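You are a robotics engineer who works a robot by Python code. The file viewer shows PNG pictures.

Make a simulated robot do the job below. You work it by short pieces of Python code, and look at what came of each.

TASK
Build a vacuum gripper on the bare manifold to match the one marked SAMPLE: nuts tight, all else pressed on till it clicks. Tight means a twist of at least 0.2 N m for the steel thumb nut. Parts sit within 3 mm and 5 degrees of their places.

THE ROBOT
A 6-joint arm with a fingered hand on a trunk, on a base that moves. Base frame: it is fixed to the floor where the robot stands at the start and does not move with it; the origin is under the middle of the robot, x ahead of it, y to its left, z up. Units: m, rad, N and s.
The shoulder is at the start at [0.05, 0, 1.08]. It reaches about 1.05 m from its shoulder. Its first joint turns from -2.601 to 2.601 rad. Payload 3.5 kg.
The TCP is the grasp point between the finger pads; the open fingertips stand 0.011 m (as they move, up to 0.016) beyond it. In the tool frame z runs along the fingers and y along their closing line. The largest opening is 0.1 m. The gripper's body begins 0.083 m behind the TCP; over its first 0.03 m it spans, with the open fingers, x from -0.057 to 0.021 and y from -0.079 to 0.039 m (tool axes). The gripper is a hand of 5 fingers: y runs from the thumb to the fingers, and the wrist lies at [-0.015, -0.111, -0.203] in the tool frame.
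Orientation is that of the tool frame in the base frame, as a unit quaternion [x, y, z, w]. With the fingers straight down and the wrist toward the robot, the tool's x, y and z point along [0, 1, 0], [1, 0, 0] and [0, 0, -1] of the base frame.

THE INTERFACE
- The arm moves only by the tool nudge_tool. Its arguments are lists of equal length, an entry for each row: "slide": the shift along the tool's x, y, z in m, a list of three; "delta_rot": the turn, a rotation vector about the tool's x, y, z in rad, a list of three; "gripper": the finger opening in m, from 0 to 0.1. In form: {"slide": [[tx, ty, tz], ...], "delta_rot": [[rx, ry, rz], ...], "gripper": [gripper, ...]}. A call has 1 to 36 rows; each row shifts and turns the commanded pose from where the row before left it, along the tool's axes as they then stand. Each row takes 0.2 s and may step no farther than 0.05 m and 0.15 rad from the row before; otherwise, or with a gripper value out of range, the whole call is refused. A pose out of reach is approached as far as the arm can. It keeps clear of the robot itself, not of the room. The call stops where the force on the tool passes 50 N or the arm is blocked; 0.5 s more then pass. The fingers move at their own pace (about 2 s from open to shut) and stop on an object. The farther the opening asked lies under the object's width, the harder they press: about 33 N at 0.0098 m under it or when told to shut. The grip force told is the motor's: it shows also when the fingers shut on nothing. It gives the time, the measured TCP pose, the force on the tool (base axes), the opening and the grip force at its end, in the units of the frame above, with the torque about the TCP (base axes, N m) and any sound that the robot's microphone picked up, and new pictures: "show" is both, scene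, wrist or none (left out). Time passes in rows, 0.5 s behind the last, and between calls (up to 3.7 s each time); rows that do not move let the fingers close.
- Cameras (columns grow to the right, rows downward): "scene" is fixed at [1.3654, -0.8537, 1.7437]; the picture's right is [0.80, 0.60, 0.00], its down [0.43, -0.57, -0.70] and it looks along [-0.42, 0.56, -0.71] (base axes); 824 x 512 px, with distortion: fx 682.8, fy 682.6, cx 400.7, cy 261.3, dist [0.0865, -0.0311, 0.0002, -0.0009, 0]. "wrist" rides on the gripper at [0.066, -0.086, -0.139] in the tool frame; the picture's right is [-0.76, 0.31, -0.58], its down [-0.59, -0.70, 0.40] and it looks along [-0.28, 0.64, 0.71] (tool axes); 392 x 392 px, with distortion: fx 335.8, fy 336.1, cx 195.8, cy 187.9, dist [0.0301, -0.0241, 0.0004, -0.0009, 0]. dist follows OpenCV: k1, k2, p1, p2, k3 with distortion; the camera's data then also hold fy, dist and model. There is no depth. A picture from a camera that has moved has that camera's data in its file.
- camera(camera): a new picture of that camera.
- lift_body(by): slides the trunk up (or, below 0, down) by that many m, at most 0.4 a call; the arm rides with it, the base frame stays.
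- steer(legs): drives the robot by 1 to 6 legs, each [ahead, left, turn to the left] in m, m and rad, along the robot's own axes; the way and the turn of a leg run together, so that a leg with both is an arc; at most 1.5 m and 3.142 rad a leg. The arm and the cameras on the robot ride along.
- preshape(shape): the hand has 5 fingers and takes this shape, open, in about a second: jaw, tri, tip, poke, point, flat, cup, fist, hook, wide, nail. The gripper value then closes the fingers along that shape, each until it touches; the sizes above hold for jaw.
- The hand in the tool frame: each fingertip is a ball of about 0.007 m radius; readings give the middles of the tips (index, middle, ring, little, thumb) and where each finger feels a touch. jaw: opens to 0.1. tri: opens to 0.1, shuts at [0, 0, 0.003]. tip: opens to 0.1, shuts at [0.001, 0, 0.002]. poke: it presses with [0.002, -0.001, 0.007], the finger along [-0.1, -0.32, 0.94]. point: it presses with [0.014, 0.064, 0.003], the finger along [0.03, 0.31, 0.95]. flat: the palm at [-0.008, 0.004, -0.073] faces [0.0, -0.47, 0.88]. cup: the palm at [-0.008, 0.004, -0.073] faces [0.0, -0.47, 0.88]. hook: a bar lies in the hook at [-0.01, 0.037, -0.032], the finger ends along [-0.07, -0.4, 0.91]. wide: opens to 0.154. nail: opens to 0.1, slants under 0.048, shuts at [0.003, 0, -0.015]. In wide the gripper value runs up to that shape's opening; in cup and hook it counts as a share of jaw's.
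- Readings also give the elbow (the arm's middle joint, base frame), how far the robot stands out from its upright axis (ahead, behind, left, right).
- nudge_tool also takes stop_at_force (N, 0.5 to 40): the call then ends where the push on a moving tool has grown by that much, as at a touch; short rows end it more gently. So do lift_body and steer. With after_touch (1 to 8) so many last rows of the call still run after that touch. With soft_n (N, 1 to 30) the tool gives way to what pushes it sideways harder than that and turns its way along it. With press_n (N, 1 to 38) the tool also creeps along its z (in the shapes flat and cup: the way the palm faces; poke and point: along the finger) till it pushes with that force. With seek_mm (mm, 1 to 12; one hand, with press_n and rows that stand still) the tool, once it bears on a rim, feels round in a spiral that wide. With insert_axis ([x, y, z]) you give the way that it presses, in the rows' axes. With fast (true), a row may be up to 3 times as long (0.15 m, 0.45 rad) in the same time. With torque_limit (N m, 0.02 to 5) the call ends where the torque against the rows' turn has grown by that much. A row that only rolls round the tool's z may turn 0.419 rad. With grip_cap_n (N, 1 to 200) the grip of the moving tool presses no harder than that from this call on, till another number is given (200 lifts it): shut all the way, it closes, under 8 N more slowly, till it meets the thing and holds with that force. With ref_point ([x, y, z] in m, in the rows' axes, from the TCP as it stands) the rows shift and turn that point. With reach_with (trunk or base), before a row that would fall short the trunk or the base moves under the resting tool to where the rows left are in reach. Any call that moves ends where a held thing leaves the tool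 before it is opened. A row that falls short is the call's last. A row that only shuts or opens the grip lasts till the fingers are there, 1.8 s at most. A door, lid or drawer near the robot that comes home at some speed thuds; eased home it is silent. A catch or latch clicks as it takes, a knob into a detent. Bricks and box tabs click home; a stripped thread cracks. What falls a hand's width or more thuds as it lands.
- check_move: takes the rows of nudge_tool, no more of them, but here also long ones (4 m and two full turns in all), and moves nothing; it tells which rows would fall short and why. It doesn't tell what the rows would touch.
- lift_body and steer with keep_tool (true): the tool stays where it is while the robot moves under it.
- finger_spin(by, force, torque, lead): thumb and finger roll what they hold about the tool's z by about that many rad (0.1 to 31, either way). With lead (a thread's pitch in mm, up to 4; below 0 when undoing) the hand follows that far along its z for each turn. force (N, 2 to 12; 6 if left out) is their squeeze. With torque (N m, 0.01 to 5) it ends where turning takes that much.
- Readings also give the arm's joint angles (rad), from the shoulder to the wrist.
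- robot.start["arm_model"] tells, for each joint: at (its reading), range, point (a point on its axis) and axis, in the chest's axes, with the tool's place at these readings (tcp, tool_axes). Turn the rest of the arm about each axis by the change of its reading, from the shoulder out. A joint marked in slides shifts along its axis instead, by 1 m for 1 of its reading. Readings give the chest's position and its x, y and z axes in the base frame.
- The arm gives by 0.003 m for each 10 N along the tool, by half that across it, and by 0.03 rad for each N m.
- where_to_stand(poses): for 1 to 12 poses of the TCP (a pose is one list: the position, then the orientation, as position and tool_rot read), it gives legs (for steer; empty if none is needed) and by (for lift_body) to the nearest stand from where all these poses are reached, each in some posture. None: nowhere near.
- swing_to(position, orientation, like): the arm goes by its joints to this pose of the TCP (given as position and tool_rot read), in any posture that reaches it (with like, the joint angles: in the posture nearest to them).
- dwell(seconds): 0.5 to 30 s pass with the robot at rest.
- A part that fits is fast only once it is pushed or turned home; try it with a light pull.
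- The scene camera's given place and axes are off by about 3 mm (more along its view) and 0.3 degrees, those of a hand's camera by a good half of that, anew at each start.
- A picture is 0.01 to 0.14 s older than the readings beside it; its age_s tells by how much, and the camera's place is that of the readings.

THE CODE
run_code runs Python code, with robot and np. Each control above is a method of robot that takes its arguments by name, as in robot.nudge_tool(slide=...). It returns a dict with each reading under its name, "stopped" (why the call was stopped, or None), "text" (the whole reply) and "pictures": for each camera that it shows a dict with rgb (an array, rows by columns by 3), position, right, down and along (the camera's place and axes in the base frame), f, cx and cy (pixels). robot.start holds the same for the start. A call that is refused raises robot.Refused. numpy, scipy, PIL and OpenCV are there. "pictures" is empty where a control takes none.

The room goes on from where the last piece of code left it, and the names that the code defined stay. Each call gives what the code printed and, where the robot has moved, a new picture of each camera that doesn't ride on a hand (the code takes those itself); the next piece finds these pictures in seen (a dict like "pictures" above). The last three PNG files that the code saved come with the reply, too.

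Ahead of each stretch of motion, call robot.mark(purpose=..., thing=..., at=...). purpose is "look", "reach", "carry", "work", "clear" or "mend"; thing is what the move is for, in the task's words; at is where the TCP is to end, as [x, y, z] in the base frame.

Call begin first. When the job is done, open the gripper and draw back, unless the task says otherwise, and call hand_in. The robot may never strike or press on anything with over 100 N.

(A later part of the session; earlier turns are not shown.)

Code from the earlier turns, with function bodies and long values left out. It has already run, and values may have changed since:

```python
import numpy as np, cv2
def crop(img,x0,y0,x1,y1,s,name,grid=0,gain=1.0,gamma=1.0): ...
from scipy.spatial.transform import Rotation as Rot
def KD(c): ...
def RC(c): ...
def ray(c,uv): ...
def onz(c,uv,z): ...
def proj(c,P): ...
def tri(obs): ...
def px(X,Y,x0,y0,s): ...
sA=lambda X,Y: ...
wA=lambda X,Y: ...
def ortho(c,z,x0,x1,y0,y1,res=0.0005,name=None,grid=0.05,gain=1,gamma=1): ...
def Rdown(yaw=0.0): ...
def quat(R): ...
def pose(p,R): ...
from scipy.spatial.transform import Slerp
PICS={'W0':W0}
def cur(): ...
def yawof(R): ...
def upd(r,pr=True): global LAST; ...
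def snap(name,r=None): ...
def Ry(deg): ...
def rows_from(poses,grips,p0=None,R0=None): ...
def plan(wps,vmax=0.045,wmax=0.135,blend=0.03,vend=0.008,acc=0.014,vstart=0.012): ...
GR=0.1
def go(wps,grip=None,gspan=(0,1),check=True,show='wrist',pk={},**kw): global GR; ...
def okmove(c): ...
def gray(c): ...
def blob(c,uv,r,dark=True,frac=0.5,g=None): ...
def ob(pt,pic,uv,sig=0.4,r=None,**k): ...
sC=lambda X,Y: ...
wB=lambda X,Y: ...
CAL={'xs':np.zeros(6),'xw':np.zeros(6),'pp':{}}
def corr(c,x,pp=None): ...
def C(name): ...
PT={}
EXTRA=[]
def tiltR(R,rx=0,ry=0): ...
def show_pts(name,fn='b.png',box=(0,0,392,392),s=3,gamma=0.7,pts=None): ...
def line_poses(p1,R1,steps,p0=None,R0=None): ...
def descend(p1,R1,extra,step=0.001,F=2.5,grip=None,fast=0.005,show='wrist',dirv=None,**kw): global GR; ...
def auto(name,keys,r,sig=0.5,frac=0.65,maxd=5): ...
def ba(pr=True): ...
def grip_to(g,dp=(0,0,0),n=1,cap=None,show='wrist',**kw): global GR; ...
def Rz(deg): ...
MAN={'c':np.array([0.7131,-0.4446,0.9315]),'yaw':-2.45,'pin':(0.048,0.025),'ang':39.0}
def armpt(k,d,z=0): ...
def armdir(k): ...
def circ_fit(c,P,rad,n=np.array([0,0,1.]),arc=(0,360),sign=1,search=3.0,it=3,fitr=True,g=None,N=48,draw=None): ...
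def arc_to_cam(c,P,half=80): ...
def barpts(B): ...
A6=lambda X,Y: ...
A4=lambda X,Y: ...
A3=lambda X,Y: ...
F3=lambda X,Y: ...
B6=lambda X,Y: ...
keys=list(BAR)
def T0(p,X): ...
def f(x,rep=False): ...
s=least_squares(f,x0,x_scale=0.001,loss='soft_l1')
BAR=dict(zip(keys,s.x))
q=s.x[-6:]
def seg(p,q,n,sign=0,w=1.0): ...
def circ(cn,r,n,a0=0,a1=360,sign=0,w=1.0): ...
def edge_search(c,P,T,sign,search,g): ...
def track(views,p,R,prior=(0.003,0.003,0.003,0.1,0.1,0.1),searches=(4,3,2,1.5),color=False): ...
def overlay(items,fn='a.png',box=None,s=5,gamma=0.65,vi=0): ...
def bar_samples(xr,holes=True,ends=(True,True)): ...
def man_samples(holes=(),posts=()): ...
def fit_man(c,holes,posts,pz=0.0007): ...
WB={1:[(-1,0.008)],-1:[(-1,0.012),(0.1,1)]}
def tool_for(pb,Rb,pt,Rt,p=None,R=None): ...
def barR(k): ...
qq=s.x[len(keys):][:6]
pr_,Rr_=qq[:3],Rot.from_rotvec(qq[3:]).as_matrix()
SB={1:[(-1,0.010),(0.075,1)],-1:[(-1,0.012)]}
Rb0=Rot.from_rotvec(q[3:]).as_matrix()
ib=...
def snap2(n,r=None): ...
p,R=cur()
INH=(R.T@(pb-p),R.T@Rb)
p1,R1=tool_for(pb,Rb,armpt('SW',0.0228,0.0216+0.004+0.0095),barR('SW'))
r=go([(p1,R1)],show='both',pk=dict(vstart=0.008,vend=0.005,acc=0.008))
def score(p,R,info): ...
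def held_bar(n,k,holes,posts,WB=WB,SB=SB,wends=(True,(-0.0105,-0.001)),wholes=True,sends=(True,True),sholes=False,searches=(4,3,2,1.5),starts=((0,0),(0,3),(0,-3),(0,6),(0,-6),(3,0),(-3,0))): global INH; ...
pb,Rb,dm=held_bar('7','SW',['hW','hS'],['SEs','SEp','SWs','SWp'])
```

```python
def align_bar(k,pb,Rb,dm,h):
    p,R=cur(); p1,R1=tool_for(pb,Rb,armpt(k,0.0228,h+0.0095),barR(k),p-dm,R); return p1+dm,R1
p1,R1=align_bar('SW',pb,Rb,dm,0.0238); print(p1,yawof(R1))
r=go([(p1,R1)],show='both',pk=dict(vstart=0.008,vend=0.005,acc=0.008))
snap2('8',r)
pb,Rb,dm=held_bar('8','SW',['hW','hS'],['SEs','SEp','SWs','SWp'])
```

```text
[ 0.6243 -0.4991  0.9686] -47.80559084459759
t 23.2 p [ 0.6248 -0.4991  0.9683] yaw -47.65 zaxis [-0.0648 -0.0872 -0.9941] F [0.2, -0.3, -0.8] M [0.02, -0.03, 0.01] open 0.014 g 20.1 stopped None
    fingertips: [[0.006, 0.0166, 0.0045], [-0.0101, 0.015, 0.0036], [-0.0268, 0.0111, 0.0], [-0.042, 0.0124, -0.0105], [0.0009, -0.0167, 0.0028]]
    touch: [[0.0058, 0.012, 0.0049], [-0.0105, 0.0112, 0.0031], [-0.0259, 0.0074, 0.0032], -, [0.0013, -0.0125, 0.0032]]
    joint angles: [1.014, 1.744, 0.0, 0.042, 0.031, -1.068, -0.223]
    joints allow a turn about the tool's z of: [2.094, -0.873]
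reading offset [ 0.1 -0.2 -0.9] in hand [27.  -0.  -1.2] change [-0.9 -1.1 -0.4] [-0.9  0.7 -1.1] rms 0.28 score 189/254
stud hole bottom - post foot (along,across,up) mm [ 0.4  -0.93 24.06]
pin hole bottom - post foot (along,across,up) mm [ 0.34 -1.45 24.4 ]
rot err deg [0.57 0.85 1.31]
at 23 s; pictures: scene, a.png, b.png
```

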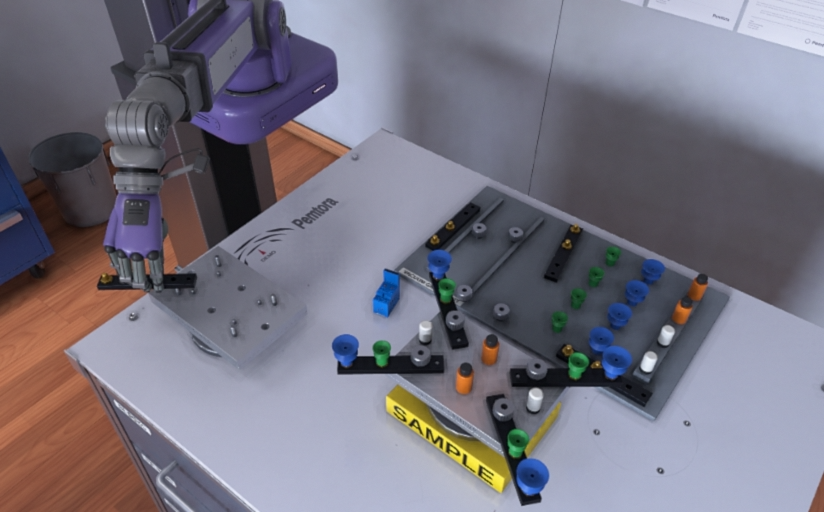

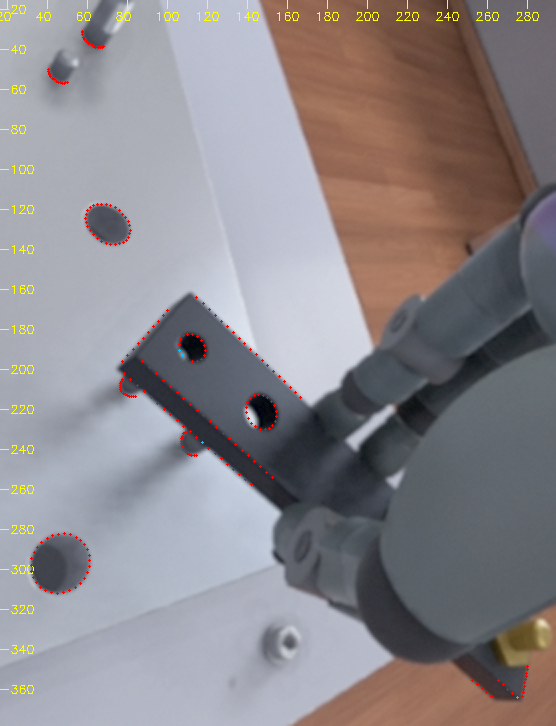

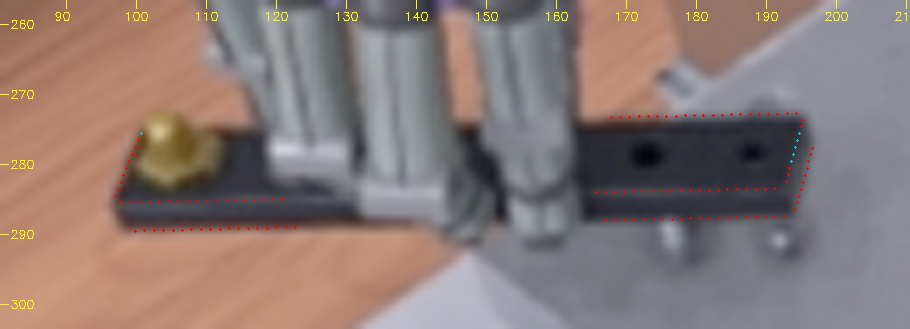

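```python
def lower_bar(k,pb,Rb,dm,h0,h1=-0.002,step=0.0015,F=3.0):
    p1,R1=align_bar(k,pb,Rb,dm,h0); n=int(np.ceil((h0-h1)/step))
    poses=line_poses(p1,R1,[1,1])+[(p1-np.array([0,0,(h0-h1)*(i+1)/n]),R1) for i in range(n)]
    print('seat expected at tcp z',p1[2]-h0)
    return upd(robot.nudge_tool(**rows_from(poses,[GR]*len(poses)),stop_at_force=F,show='both'))
robot.mark(purpose='carry',thing='bar',at=[0.6245,-0.499,0.944])
r=lower_bar('SW',pb,Rb,dm,0.0232)
snap2('9',r)
pb,Rb,dm=held_bar('9','SW',['hW','hS'],[])
```

```text
seat expected at tcp z 0.9446143766274032
t 27.5 p [ 0.626  -0.4989  0.947 ] yaw -49.02 zaxis [-0.0784 -0.0868 -0.9931] F [-0.4, -0.5, -0.7] M [0.02, 0.0, -0.01] open 0.014 g 20.1 stopped stopped in row 19: the force on the tool changed by as much as was asked; the commanded pose now lies on the row's line, as far along as the tool got
    fingertips: [[0.0058, 0.0154, 0.004], [-0.0101, 0.015, 0.0036], [-0.0285, 0.0099, -0.0004], [-0.042, 0.0124, -0.0105], [0.0004, -0.0177, 0.0026]]
    touch: [[0.006, 0.0103, 0.0035], [-0.0113, 0.0114, 0.0051], [-0.0271, 0.0062, 0.0028], -, [0.0004, -0.0126, 0.0039]]
    joint angles: [1.002, 1.703, 0.0, 0.042, -0.005, -1.037, -0.185]
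    joints allow a turn about the tool's z of: [2.094, -1.047]
    stopped in row 19: the force on the tool changed by as much as was asked; the commanded pose now lies on the row's line, as far along as the tool got
reading offset [ 0.9 -1.4  0.7] in hand [26.7 -1.7  0.3] change [-0.3 -1.7  1.5] [ 0.6  1.8 -1.9] rms 0.20 score 166/254
stud hole bottom - post foot (along,across,up) mm [-0.3  -0.13  2.7 ]
pin hole bottom - post foot (along,across,up) mm [-0.34 -0.82  3.5 ]
rot err deg [-0.74  2.    1.74]
at 28 s; pictures: scene, a.png, b.png
```

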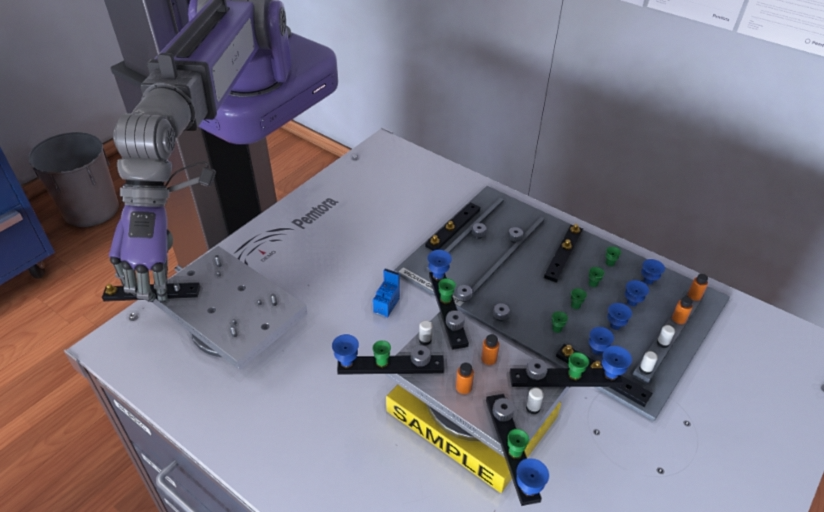

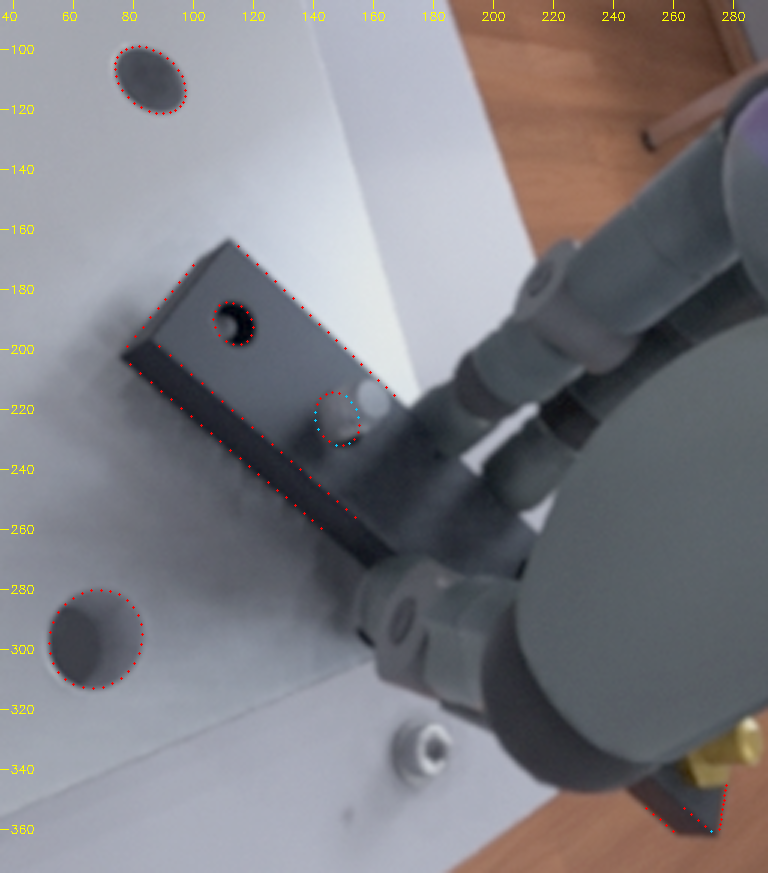

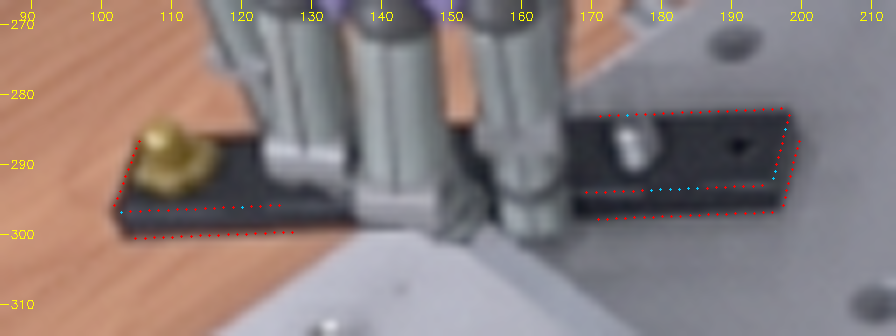

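```python
p1,R1=align_bar('SW',pb,Rb,dm,0.0003); p,R=cur()
p1[:2]=p[:2]; print(p1,p)
poses=line_poses(p1,R1,[1,1])+[(p1,R1)]
r=upd(robot.nudge_tool(**rows_from(poses,[0,0,0.042]),show='none')); GR=0.042
robot.mark(purpose='clear',thing='bar',at=[0.63,-0.49,1.0])
p,R=cur()
r=go([(p+[0,0,0.04],R),((0.66,-0.46,1.02),Ry(-42))],show='both',pk=dict(vstart=0.008,vend=0.02))
snap2('10',r); crop(PICS['S10']['rgb'],85,235,320,385,6,'a.png',10,gamma=0.8); crop(PICS['W10']['rgb'],0,0,392,392,3,'b.png',20,gamma=0.8);
```

```text
[ 0.626  -0.4989  0.9456] [ 0.626  -0.4989  0.947 ]
t 29.6 p [ 0.6242 -0.4993  0.9453] yaw -50.83 zaxis [-0.1075 -0.1206 -0.9869] F [0.1, -0.4, 0.1] M [0.01, -0.03, 0.0] open 0.0432 g 0.1 stopped None
    fingertips: [[0.0065, 0.0282, 0.0033], [-0.0105, 0.0282, 0.0038], [-0.0278, 0.0278, 0.0007], [-0.0426, 0.0303, -0.0126], [-0.0008, -0.0295, 0.003]]
    joint angles: [0.983, 1.698, 0.0, 0.037, -0.077, -1.012, -0.131]
    joints allow a turn about the tool's z of: [2.094, -1.222]
t 31.1 p [ 0.6609 -0.4605  1.0192] yaw -42.20 zaxis [ 0.0045 -0.0002 -1.    ] F [-0.3, 0.3, 0.7] M [0.02, 0.04, 0.01] open 0.0434 g 0.1 stopped None
    fingertips: [[0.0065, 0.0282, 0.0033], [-0.0105, 0.0282, 0.0038], [-0.0278, 0.0278, 0.0007], [-0.0426, 0.0303, -0.0126], [-0.0008, -0.0295, 0.003]]
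    joint angles: [0.976, 1.841, 0.0, 0.052, 0.154, -1.21, -0.246]
    joints allow a turn about the tool's z of: [1.92, -0.698]
at 31 s; pictures: scene, a.png, b.png
```

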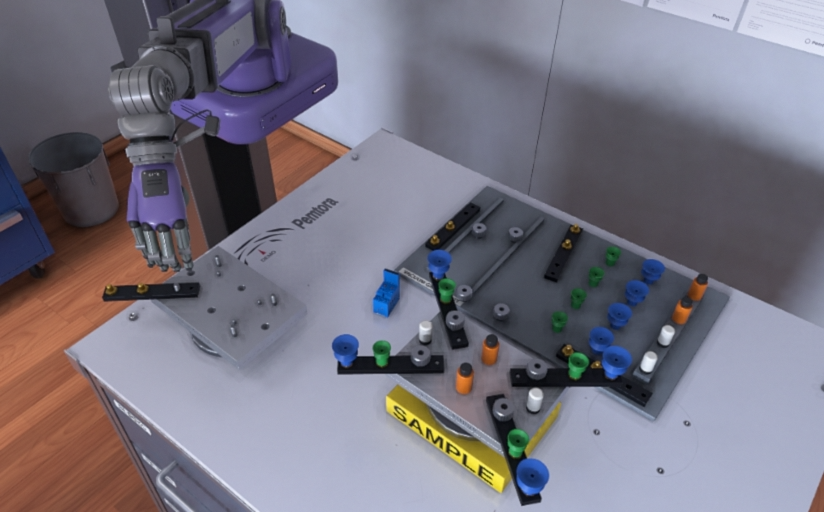

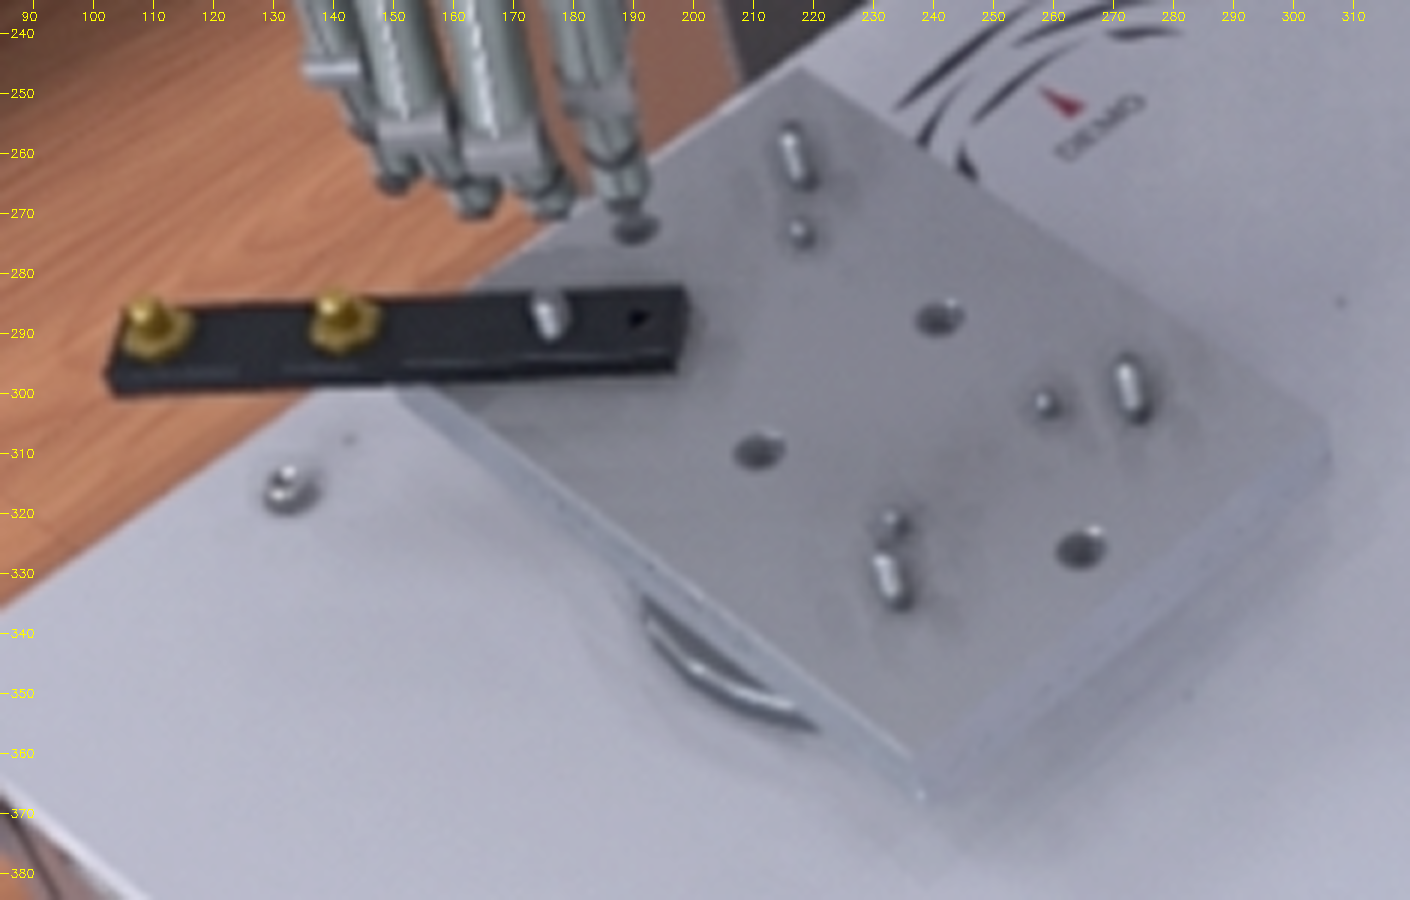

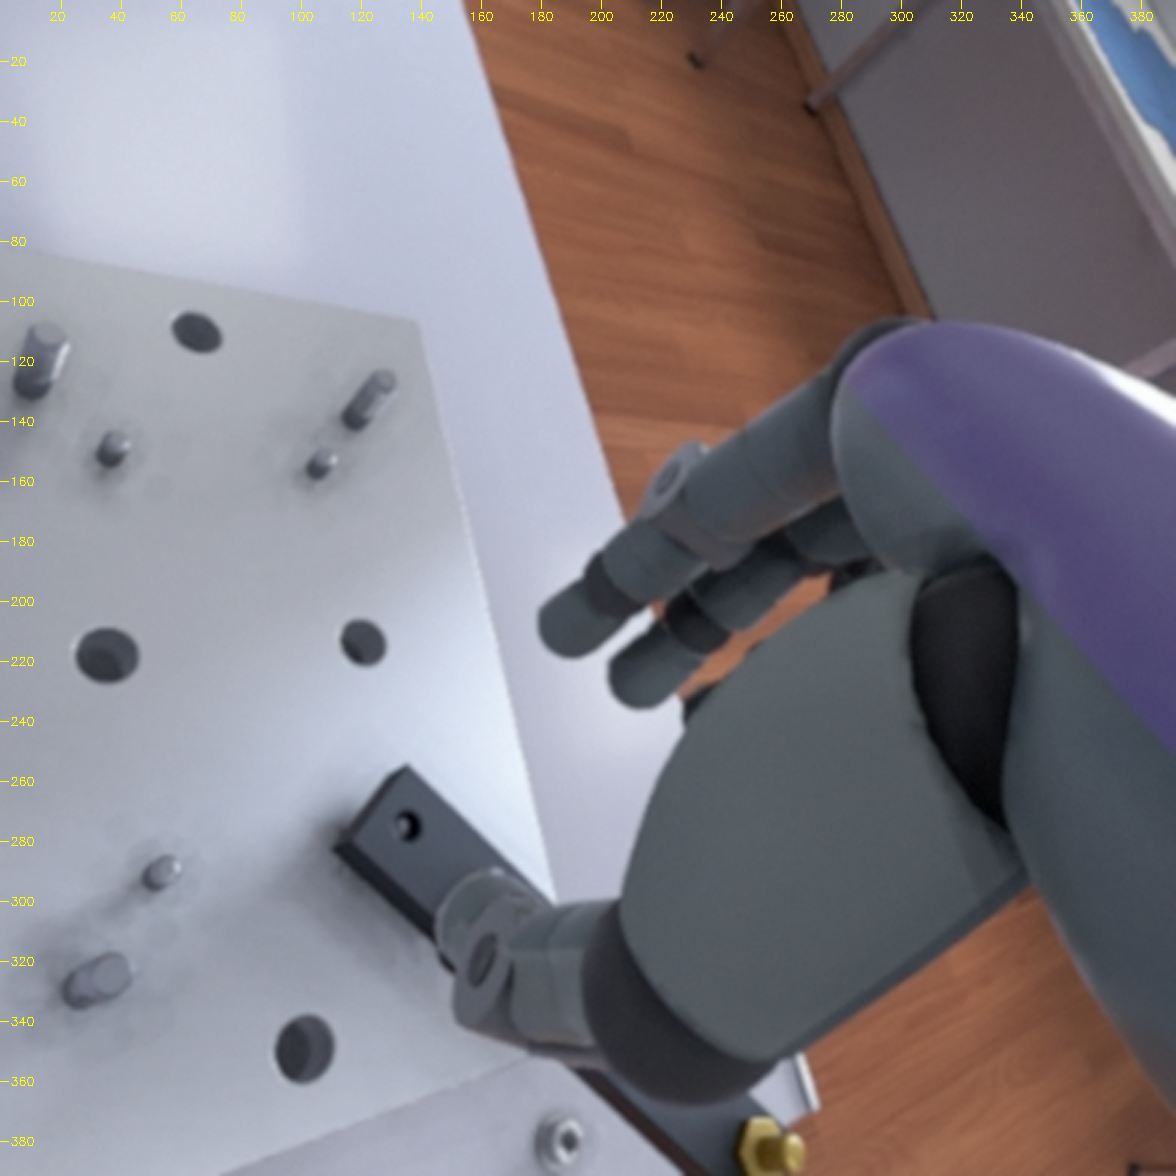

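```python
def add_man_obs(name,holes,sig=0.3):
    c=C(name); pm,Rm,im_=fit_man(c,holes,[]); c2=dict(c); c2['position']=c['position']-(pm-MAN['c'])
    for k in holes:
        P,rad,e=circ_fit(c2,PT[k],0.0064,search=2); ob(k,name,proj(c2,P)[0],sig)
add_man_obs('W10',['hW','hN','hS','hE'])
for n in('W7','W8','W9'): add_man_obs(n,['hW','hS'])
ob('bolt','W10',(188.3,379.5),0.7); ob('cSE','W10',(139.3,106.3),0.7)
EXTRA.append(lambda D,x:[(D[k][2]-D['hW'][2])/0.0001 for k in('hN','hS','hE')])
ba(['hW','hN','hS','hE','b3p','b3s'])
H=np.array([PT[k] for k in('hW','hE','hN','hS')]); cen=H.mean(0); v=H[1]-H[0]; yw=np.degrees(np.arctan2(v[1],v[0])); print(cen,yw,np.linalg.norm(v),Rz(-yw)@(H[2]-H[3]))
MAN.update(c=cen.copy(),yaw=yw); c=C('W10')
for k in('NE','SE','NW'):
    for t_,d,rad in(('s',0.0228,0.0036),('p',0,0.0028)):
        P=armpt(k,d); P=circ_fit(c,P,rad,arc=arc_to_cam(c,P,90),search=2,fitr=False)[0]; print(k,t_,Rz(-yw)@(P-cen)*1000)
def rest_bar(k,views,p=None,R=None):
    o=track(views,armpt(k,0.0228,0.0095) if p is None else p,barR(k) if R is None else R,searches=(4,3,2,1.5)); pb,Rb,ib=o; Rt=barR(k)
    print(k,'stud hole top',np.round(Rt.T@(pb-armpt(k,0.0228))*1000,2),'rot',np.round(np.degrees(Rot.from_matrix(Rt.T@Rb).as_rotvec()),2),'rms %.2f'%ib['rms']); return o
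o=rest_bar('SW',[(C('W10'),bar_samples({1:[(-1,-0.005)],-1:[(-1,-0.005),(0.05,0.09)]},False,(True,False))),(C('S10'),bar_samples({1:[(-1,1)],-1:[(-1,-0.01),(0.01,0.04),(0.065,0.09)]},False))])
overlay([o],'a.png'); overlay([o],'b.png',vi=1);
```

```text
hW [ 0.626  -0.4406  0.9321] [0.8 0.8 1.2]
hN [ 0.7152 -0.4146  0.9321] [0.7 0.8 1.2]
hS [ 0.7125 -0.4745  0.9321] [0.7 0.7 1.2]
hE [ 0.8016 -0.4485  0.9321] [0.7 0.7 1.2]
b3p [ 1.0824 -0.0447  0.8885] [0.9 0.8 0.9]
b3s [ 1.0786 -0.0218  0.8884] [0.9 0.8 1. ]
xs [ 0.8 -0.5  2.7  1.9  1.7  2.6] xw [-0.5  1.1  2.4 -0.3  0.5  1.2] sd [0.9 0.9 1.  1.6 1.8 2.1] cost 13.8
W6 [-0.7  0.  -0.4  0.   0.1  0.1]
W7 [ 0.   0.1 -0.5 -0.   0.1  0. ]
W8 [-0.2  0.2 -0.3  0.   0.1  0.1]
W9 [ 0.6 -0.9  1.1  0.  -0.2 -0.2]
[ 0.7138 -0.4446  0.9321] -2.5456525438584907 0.17579500157987096 [-0.      0.0599 -0.    ]
NE s [66.0893 40.2082  0.    ]
NE p [49.0183 25.152   0.    ]
SE s [ 66.2649 -39.9059   0.    ]
SE p [ 49.1694 -25.7979   0.    ]
NW s [-65.9853  40.3602   0.    ]
NW p [-48.1176  25.2377   0.    ]
SW stud hole top [ 0.45  0.32 11.67] rot [-5.38  2.18  1.55] rms 0.16
at 31 s; pictures: a.png, b.png
```

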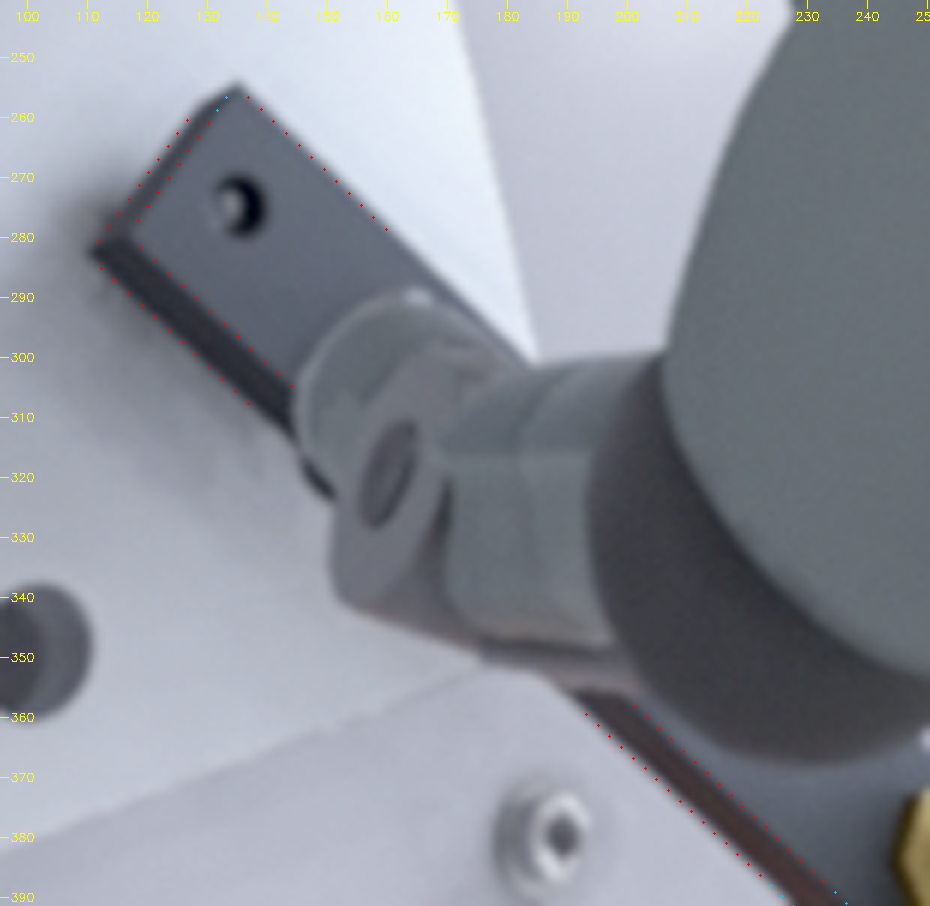

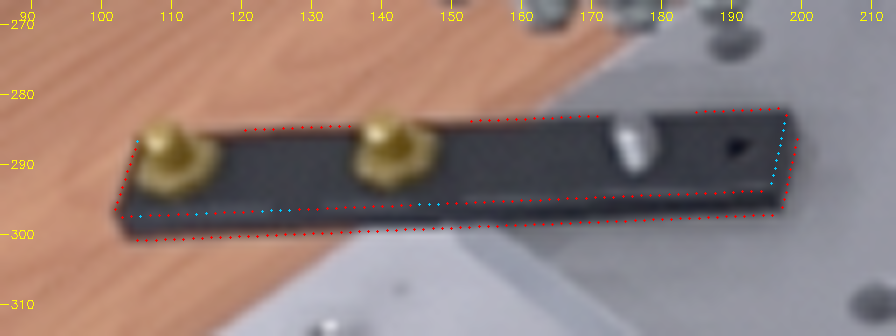

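```python
BAR['t']=0.0097
v=PT['b3b']-PT['b3p']; a3=np.degrees(np.arctan2(v[1],v[0])); print(a3)
pg=PT['b3s']+Rz(a3)@[0.038,0,0]; pg[2]=0.8905; Rg=Ry(a3-90)
robot.mark(purpose='reach',thing='bar',at=list(pg))
r=upd(robot.preshape(shape='tri')); GR=0.1
r=go([((0.86,-0.19,1.07),Ry(-15)),(pg+[-0.02,-0.02,0.09],Rg),(pg+[0,0,0.035],Rg)],grip=0.042,gspan=(0,0.6),show='both')
snap2('11',r); show_pts('W11','a.png')
```

```text
99.19219086904194
t 32.0 p [ 0.661  -0.4608  1.0189] yaw -42.35 zaxis [ 0.0045 -0.0002 -1.    ] F [0.2, 0.4, 0.0] M [0.01, -0.03, -0.02] open 0.0997 g 0.0 stopped None
    fingertips: [[0.0075, 0.0551, 0.0001], [-0.0092, 0.0567, 0.0043], [-0.0243, -0.0149, -0.0363], [-0.0345, -0.0135, -0.0421], [-0.0001, -0.058, 0.0022]]
    joint angles: [0.976, 1.84, 0.0, 0.052, 0.155, -1.21, -0.246]
t 36.9 p [1.0695 0.0193 0.928 ] yaw 9.49 zaxis [-0.0033  0.0054 -1.    ] F [0.2, 0.1, -0.3] M [0.01, 0.01, 0.01] open 0.0416 g 0.1 stopped None
    fingertips: [[0.0095, 0.0282, 0.0036], [-0.0085, 0.0282, 0.0039], [-0.0241, -0.0163, -0.0409], [-0.033, -0.0162, -0.0486], [-0.0007, -0.0288, 0.003]]
    joint angles: [0.066, 1.648, 0.0, 0.204, 0.166, -1.025, -0.271]
    joints allow a turn about the tool's z of: [1.92, -1.047]
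at 37 s; pictures: scene, a.png
```

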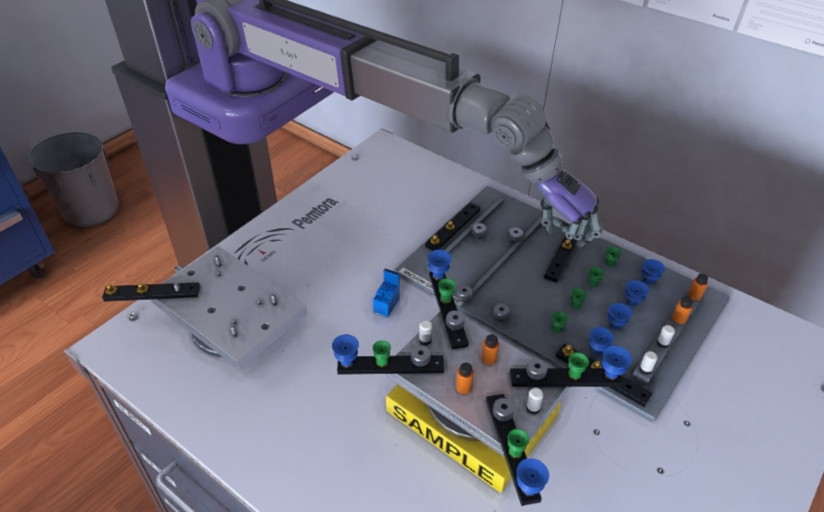

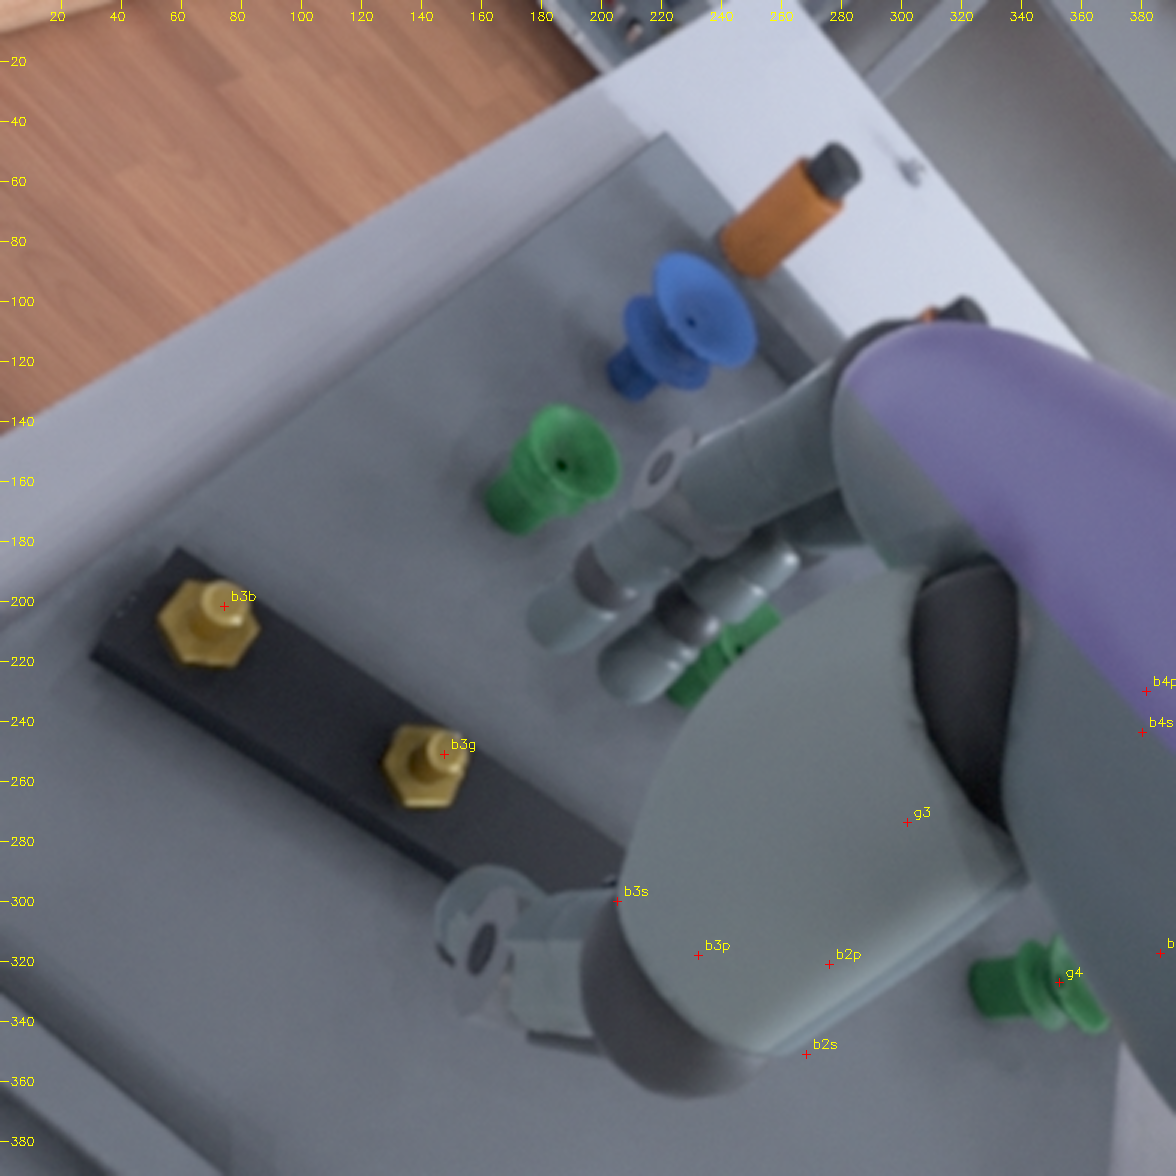

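```python
import re
TR={'Q':np.eye(3),'est':[]}
def tr_reset(R=None,w=1):
    TR['Q']=np.eye(3); TR['est']=[cur()[1] if R is None else R]*w
def Rc(): return Rot.from_matrix(np.array(TR['est'][-25:])).mean().as_matrix()@TR['Q']
tr_reset(Rot.from_rotvec([0.003,0.003,0.006]).as_matrix()@Rg,2); TR['est'].append(cur()[1])
def curc(): return cur()[0],Rc()
def nudge(rows,pr=True,**kw):
    global GR
    r=robot.nudge_tool(**rows,**kw); n=len(rows['slide']); st=r['stopped']
    if st:
        m=re.search(r'row (\d+)',st); n=int(m.group(1)) if m else n
    for d in rows['delta_rot'][:n]: TR['Q']=TR['Q']@Rot.from_rotvec(d).as_matrix()
    GR=rows['gripper'][min(n,len(rows['gripper']))-1]
    upd(r,pr); R=cur()[1]; e=Rot.from_matrix(R@Rc().T).magnitude()
    if e>0.03: print('orientation off the commanded by',e); 
    if np.linalg.norm(r['ft_force'])<3 and e<0.03: TR['est'].append(R@TR['Q'].T)
    return r
def rows_from(poses,grips,p0=None,R0=None):
    if p0 is None: p0,R0=curc()
    sl=[];dr=[]
    for p,R in poses:
        sl.append([float(v) for v in R0.T@(p-p0)]); dr.append([float(v) for v in Rot.from_matrix(R0.T@R).as_rotvec()]); p0,R0=p,R
    return dict(slide=sl,delta_rot=dr,gripper=[float(g) for g in grips])
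def line_poses(p1,R1,steps,p0=None,R0=None):
    if p0 is None: p0,R0=curc()
    s=np.cumsum(steps)/np.sum(steps); sl=Slerp([0,1],Rot.from_matrix([R0,R1]))
    return [(p0+(np.array(p1)-p0)*a,sl(min(a,1)).as_matrix()) for a in s]
def plan(wps,vmax=0.045,wmax=0.135,blend=0.03,vend=0.008,acc=0.014,vstart=0.012,start=None):
    p0,R0=start or curc(); P=[p0]+[np.array(w[0],float) for w in wps]; Rs=[R0]+[w[1] for w in wps]
    L=[max(np.linalg.norm(P[i+1]-P[i]),Rot.from_matrix(Rs[i].T@Rs[i+1]).magnitude()*vmax/wmax,1e-5) for i in range(len(wps))]
    S=np.concatenate([[0],np.cumsum(L)]); sl=Slerp(S,Rot.from_matrix(np.array(Rs))); P=np.array(P)
    def at(s):
        w=min(blend,s*0.7,(S[-1]-s)*0.7); ss=np.clip(s+np.linspace(-w,w,11),0,S[-1])
        p=np.stack([np.interp(ss,S,P[:,k]) for k in range(3)],1).mean(0)
        return p,sl(ss).mean().as_matrix()
    n=1
    while True:
        v=np.array([min(vmax,vstart+acc*i,vend+acc*(n-1-i)) for i in range(n)])
        if v.sum()>=S[-1]: break
        n+=1
    s=np.cumsum(v*S[-1]/v.sum()); s[-1]=S[-1]
    return [at(x) for x in s]
def go(wps,grip=None,gspan=(0,1),check=True,show='both',pk={},pre=None,**kw):
    poses=plan(wps,**pk); n=len(poses); g0=GR if not pre else pre[-1]; g1=g0 if grip is None else grip
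    gs=[g0+(g1-g0)*np.clip(((i+1)/n-gspan[0])/(gspan[1]-gspan[0]),0,1) for i in range(n)]
    if pre: poses=[curc()]*len(pre)+poses; gs=list(pre)+gs
    rows=rows_from(poses,gs)
    if check:
        c=robot.check_move(**rows)
        if check=='only': print(n,c['text']); return c
        if not okmove(c): print('NOT MOVED:',c['text']); raise RuntimeError('check failed')
    return nudge(rows,show=show,**kw)
def descend(p1,R1,extra,step=0.001,F=2.5,grip=None,fast=0.005,show='both',dirv=(0,0,-1),**kw):
    p0,R0=curc(); p1=np.array(p1,float); d=np.linalg.norm(p1-p0); m=int(np.ceil(extra/step-1e-6)); n=int(min(max(1,np.ceil(d/fast)),36-m))
    dv=np.array(dirv,float); poses=line_poses(p1,R1,np.ones(n))
    k=max(1,(n*2)//3)   # sideways part is done in the first rows
    poses=[(p1+dv*((p-p1)@dv)+((p0-p1)-dv*((p0-p1)@dv))*max(0,1-(i+1)/k),R) for i,(p,R) in enumerate(poses)]
    poses+=[(p1+dv*step*(i+1),R1) for i in range(m)]
    g1=GR if grip is None else grip
    gs=[GR+(g1-GR)*min(1,(i+1)/k) for i in range(len(poses))]
    if F: kw['stop_at_force']=F
    return nudge(rows_from(poses,gs),show=show,**kw)
def grip_to(g,dp=(0,0,0),cap=None,show='both',hold=2,**kw):
    p,R=curc(); poses=[]; gs=[]
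    if np.linalg.norm(dp)>0: poses.append((p+np.array(dp),R)); gs.append(g)
    poses+=[(p+np.array(dp),R)]*(1+hold); gs+=[g]*(1+hold)
    if cap is not None: kw['grip_cap_n']=cap
    return nudge(rows_from(poses,gs),show=show,**kw)
def tocmd(R1): return R1@cur()[1].T@Rc()
def align_bar(k,pb,Rb,dm,h):
    p,R=cur(); p1,R1=tool_for(pb,Rb,armpt(k,0.0228,h+BAR['t']),barR(k),p-dm,R); return p1+dm,tocmd(R1)
def lower_bar(k,pb,Rb,dm,h0,h1=-0.002,step=0.0015,F=3.0):
    p1,R1=align_bar(k,pb,Rb,dm,h0); n=int(np.ceil((h0-h1)/step))
    poses=line_poses(p1,R1,[1,1])+[(p1-np.array([0,0,(h0-h1)*(i+1)/n]),R1) for i in range(n)]
    print('seat expected at tcp z',p1[2]-h0)
    return nudge(rows_from(poses,[GR]*len(poses)),stop_at_force=F,show='both')
ob('b3b','W11',(74.5,200.8),0.6); ob('b3g','W11',(148.5,250.3),0.6)
print(ob('g1','W11',(187,154.5),0.4,4.5),ob('g1','S0',(613,253),0.4,2.5),ob('u1','W11',(230,106.5),0.4,3.5),ob('u1','S0',(653,268.3),0.4,2.5),ob('g2','W11',(246.3,216),0.6))
ba(['g1','g2','g3','g4','u1','b3b','b3g'])
r=descend(pg+[0,0,0.003]-CAL['pp']['W11'][:3],Rg,0.006)
snap2('12',r); show_pts('W12','a.png')
```

```text
(186.73031651424392, 154.66439683140442) (612.3920436213743, 253.56579328582285) (229.90016495238686, 106.9971030553001) (651.9142488159373, 269.0929247529426) (246.3, 216)
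b3g [1.0699 0.0298 0.9002] [0.9 0.7 1.3]
b3b [1.0627 0.0773 0.8992] [0.9 0.8 1.3]
g4 [ 1.1433 -0.1412  0.9009] [0.7 0.7 1. ]
g3 [ 1.1446 -0.0784  0.9013] [0.7 0.7 1.1]
g2 [ 1.1453 -0.0148  0.9008] [0.8 0.8 1.1]
g1 [1.1466 0.048  0.9002] [1.  0.7 1.2]
u1 [1.2169 0.0466 0.907 ] [1.  0.8 1.2]
xs [ 0.6 -0.5  2.6  1.9  1.9  2.4] xw [-0.6  1.2  2.4 -0.3  0.4  1.4] sd [0.8 0.8 0.9 1.6 1.8 1.9] cost 14.4
W6 [-0.7  0.  -0.5  0.   0.1  0.1]
W7 [ 0.   0.1 -0.5 -0.   0.1  0. ]
W8 [-0.2  0.2 -0.3  0.   0.1  0.1]
W9 [ 0.6 -0.9  1.1  0.  -0.2 -0.2]
t 39.8 p [1.0729 0.0141 0.8916] yaw 9.49 zaxis [-0.0061  0.0052 -1.    ] F [-0.1, -0.6, 0.3] M [0.0, 0.04, -0.03] open 0.043 g 0.1 stopped stopped in row 12: the force on the tool changed by as much as was asked; the commanded pose now lies on the row's line, as far along as the tool got
    fingertips: [[0.0095, 0.0282, 0.0036], [-0.0085, 0.0282, 0.0039], [-0.0241, -0.0163, -0.0409], [-0.033, -0.0162, -0.0486], [-0.0007, -0.0288, 0.003]]
    touch: [-, -, -, -, [0.0032, -0.0314, 0.0122]]
    joint angles: [0.07, 1.593, 0.0, 0.206, 0.173, -0.972, -0.284]
    joints allow a turn about the tool's z of: [1.92, -1.396]
    stopped in row 12: the force on the tool changed by as much as was asked; the commanded pose now lies on the row's line, as far along as the tool got
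at 40 s; pictures: scene, a.png
```

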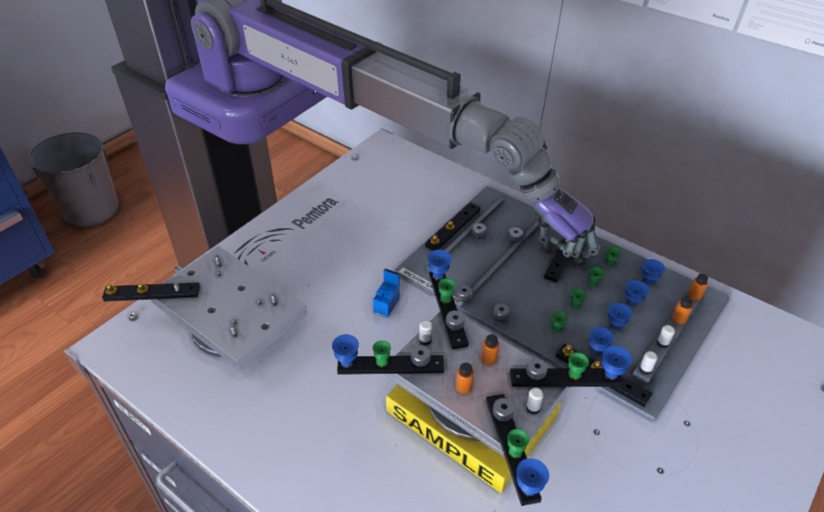

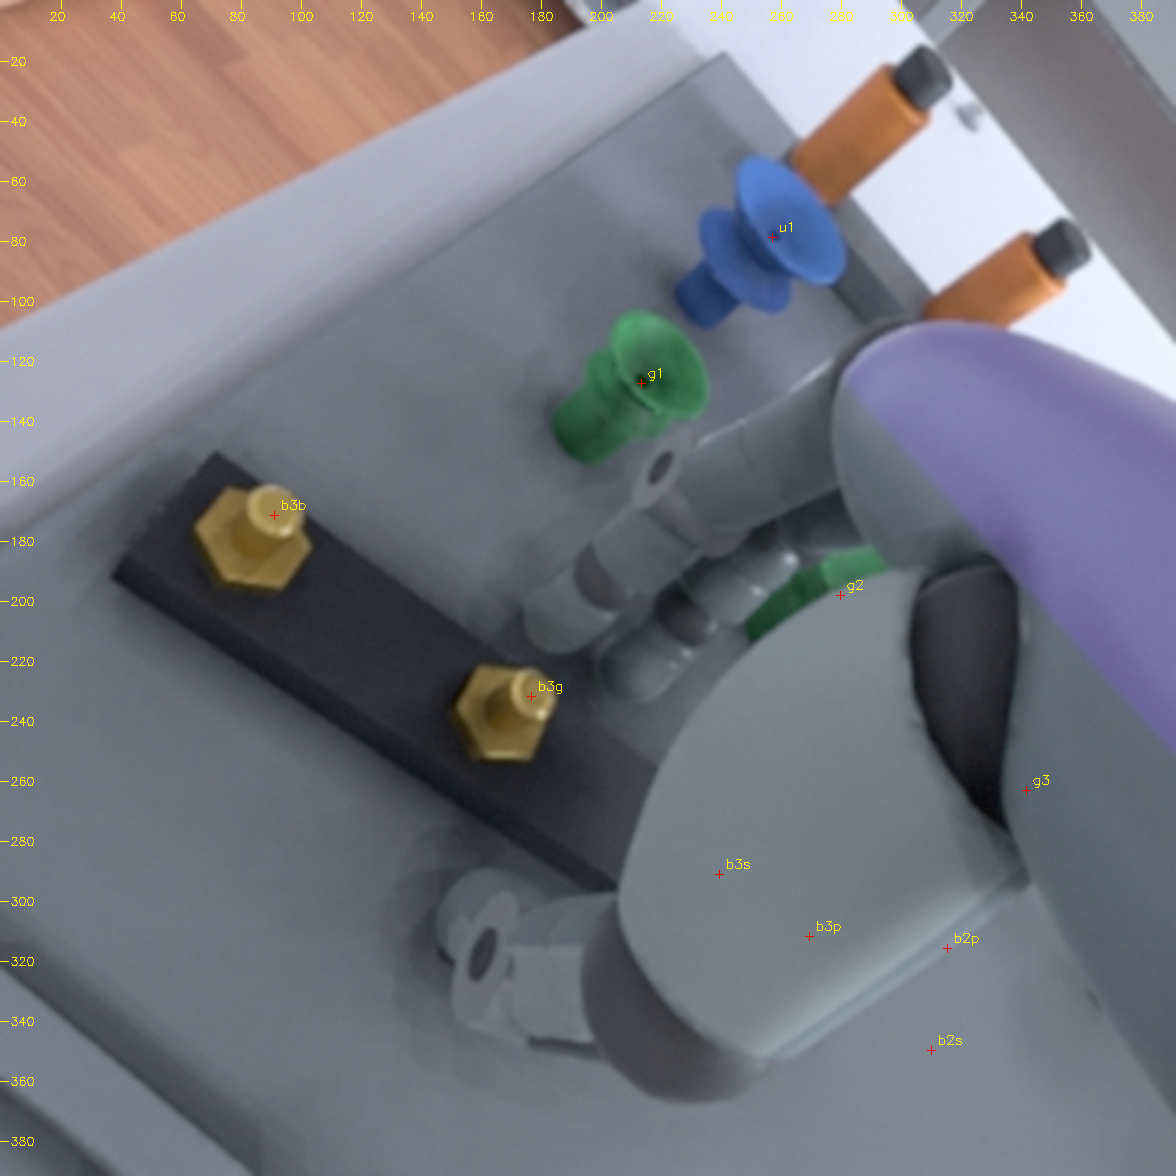

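```python
r=grip_to(0.0,(0,0,-0.0007),cap=15,hold=3)
snap2('13',r); show_pts('W13','a.png')
```

```text
t 41.3 p [1.0716 0.0149 0.8917] yaw 9.49 zaxis [-0.0061  0.0052 -1.    ] F [-1.0, -0.3, 1.7] M [0.01, 0.03, -0.01] open 0.0209 g 10.8 stopped None
    mean force: [-0.27, 0.19, 1.59]
    fingertips: [[0.0082, 0.017, 0.0048], [-0.0078, 0.0168, 0.0044], [-0.0241, -0.0163, -0.0409], [-0.033, -0.0162, -0.0486], [0.0001, -0.02, 0.0037]]
    touch: [[0.0088, 0.0109, 0.0038], -, -, -, [0.0019, -0.0178, 0.0084]]
    joint angles: [0.07, 1.595, 0.0, 0.206, 0.173, -0.974, -0.284]
    joints allow a turn about the tool's z of: [1.92, -1.396]
at 41 s; pictures: scene, a.png
```

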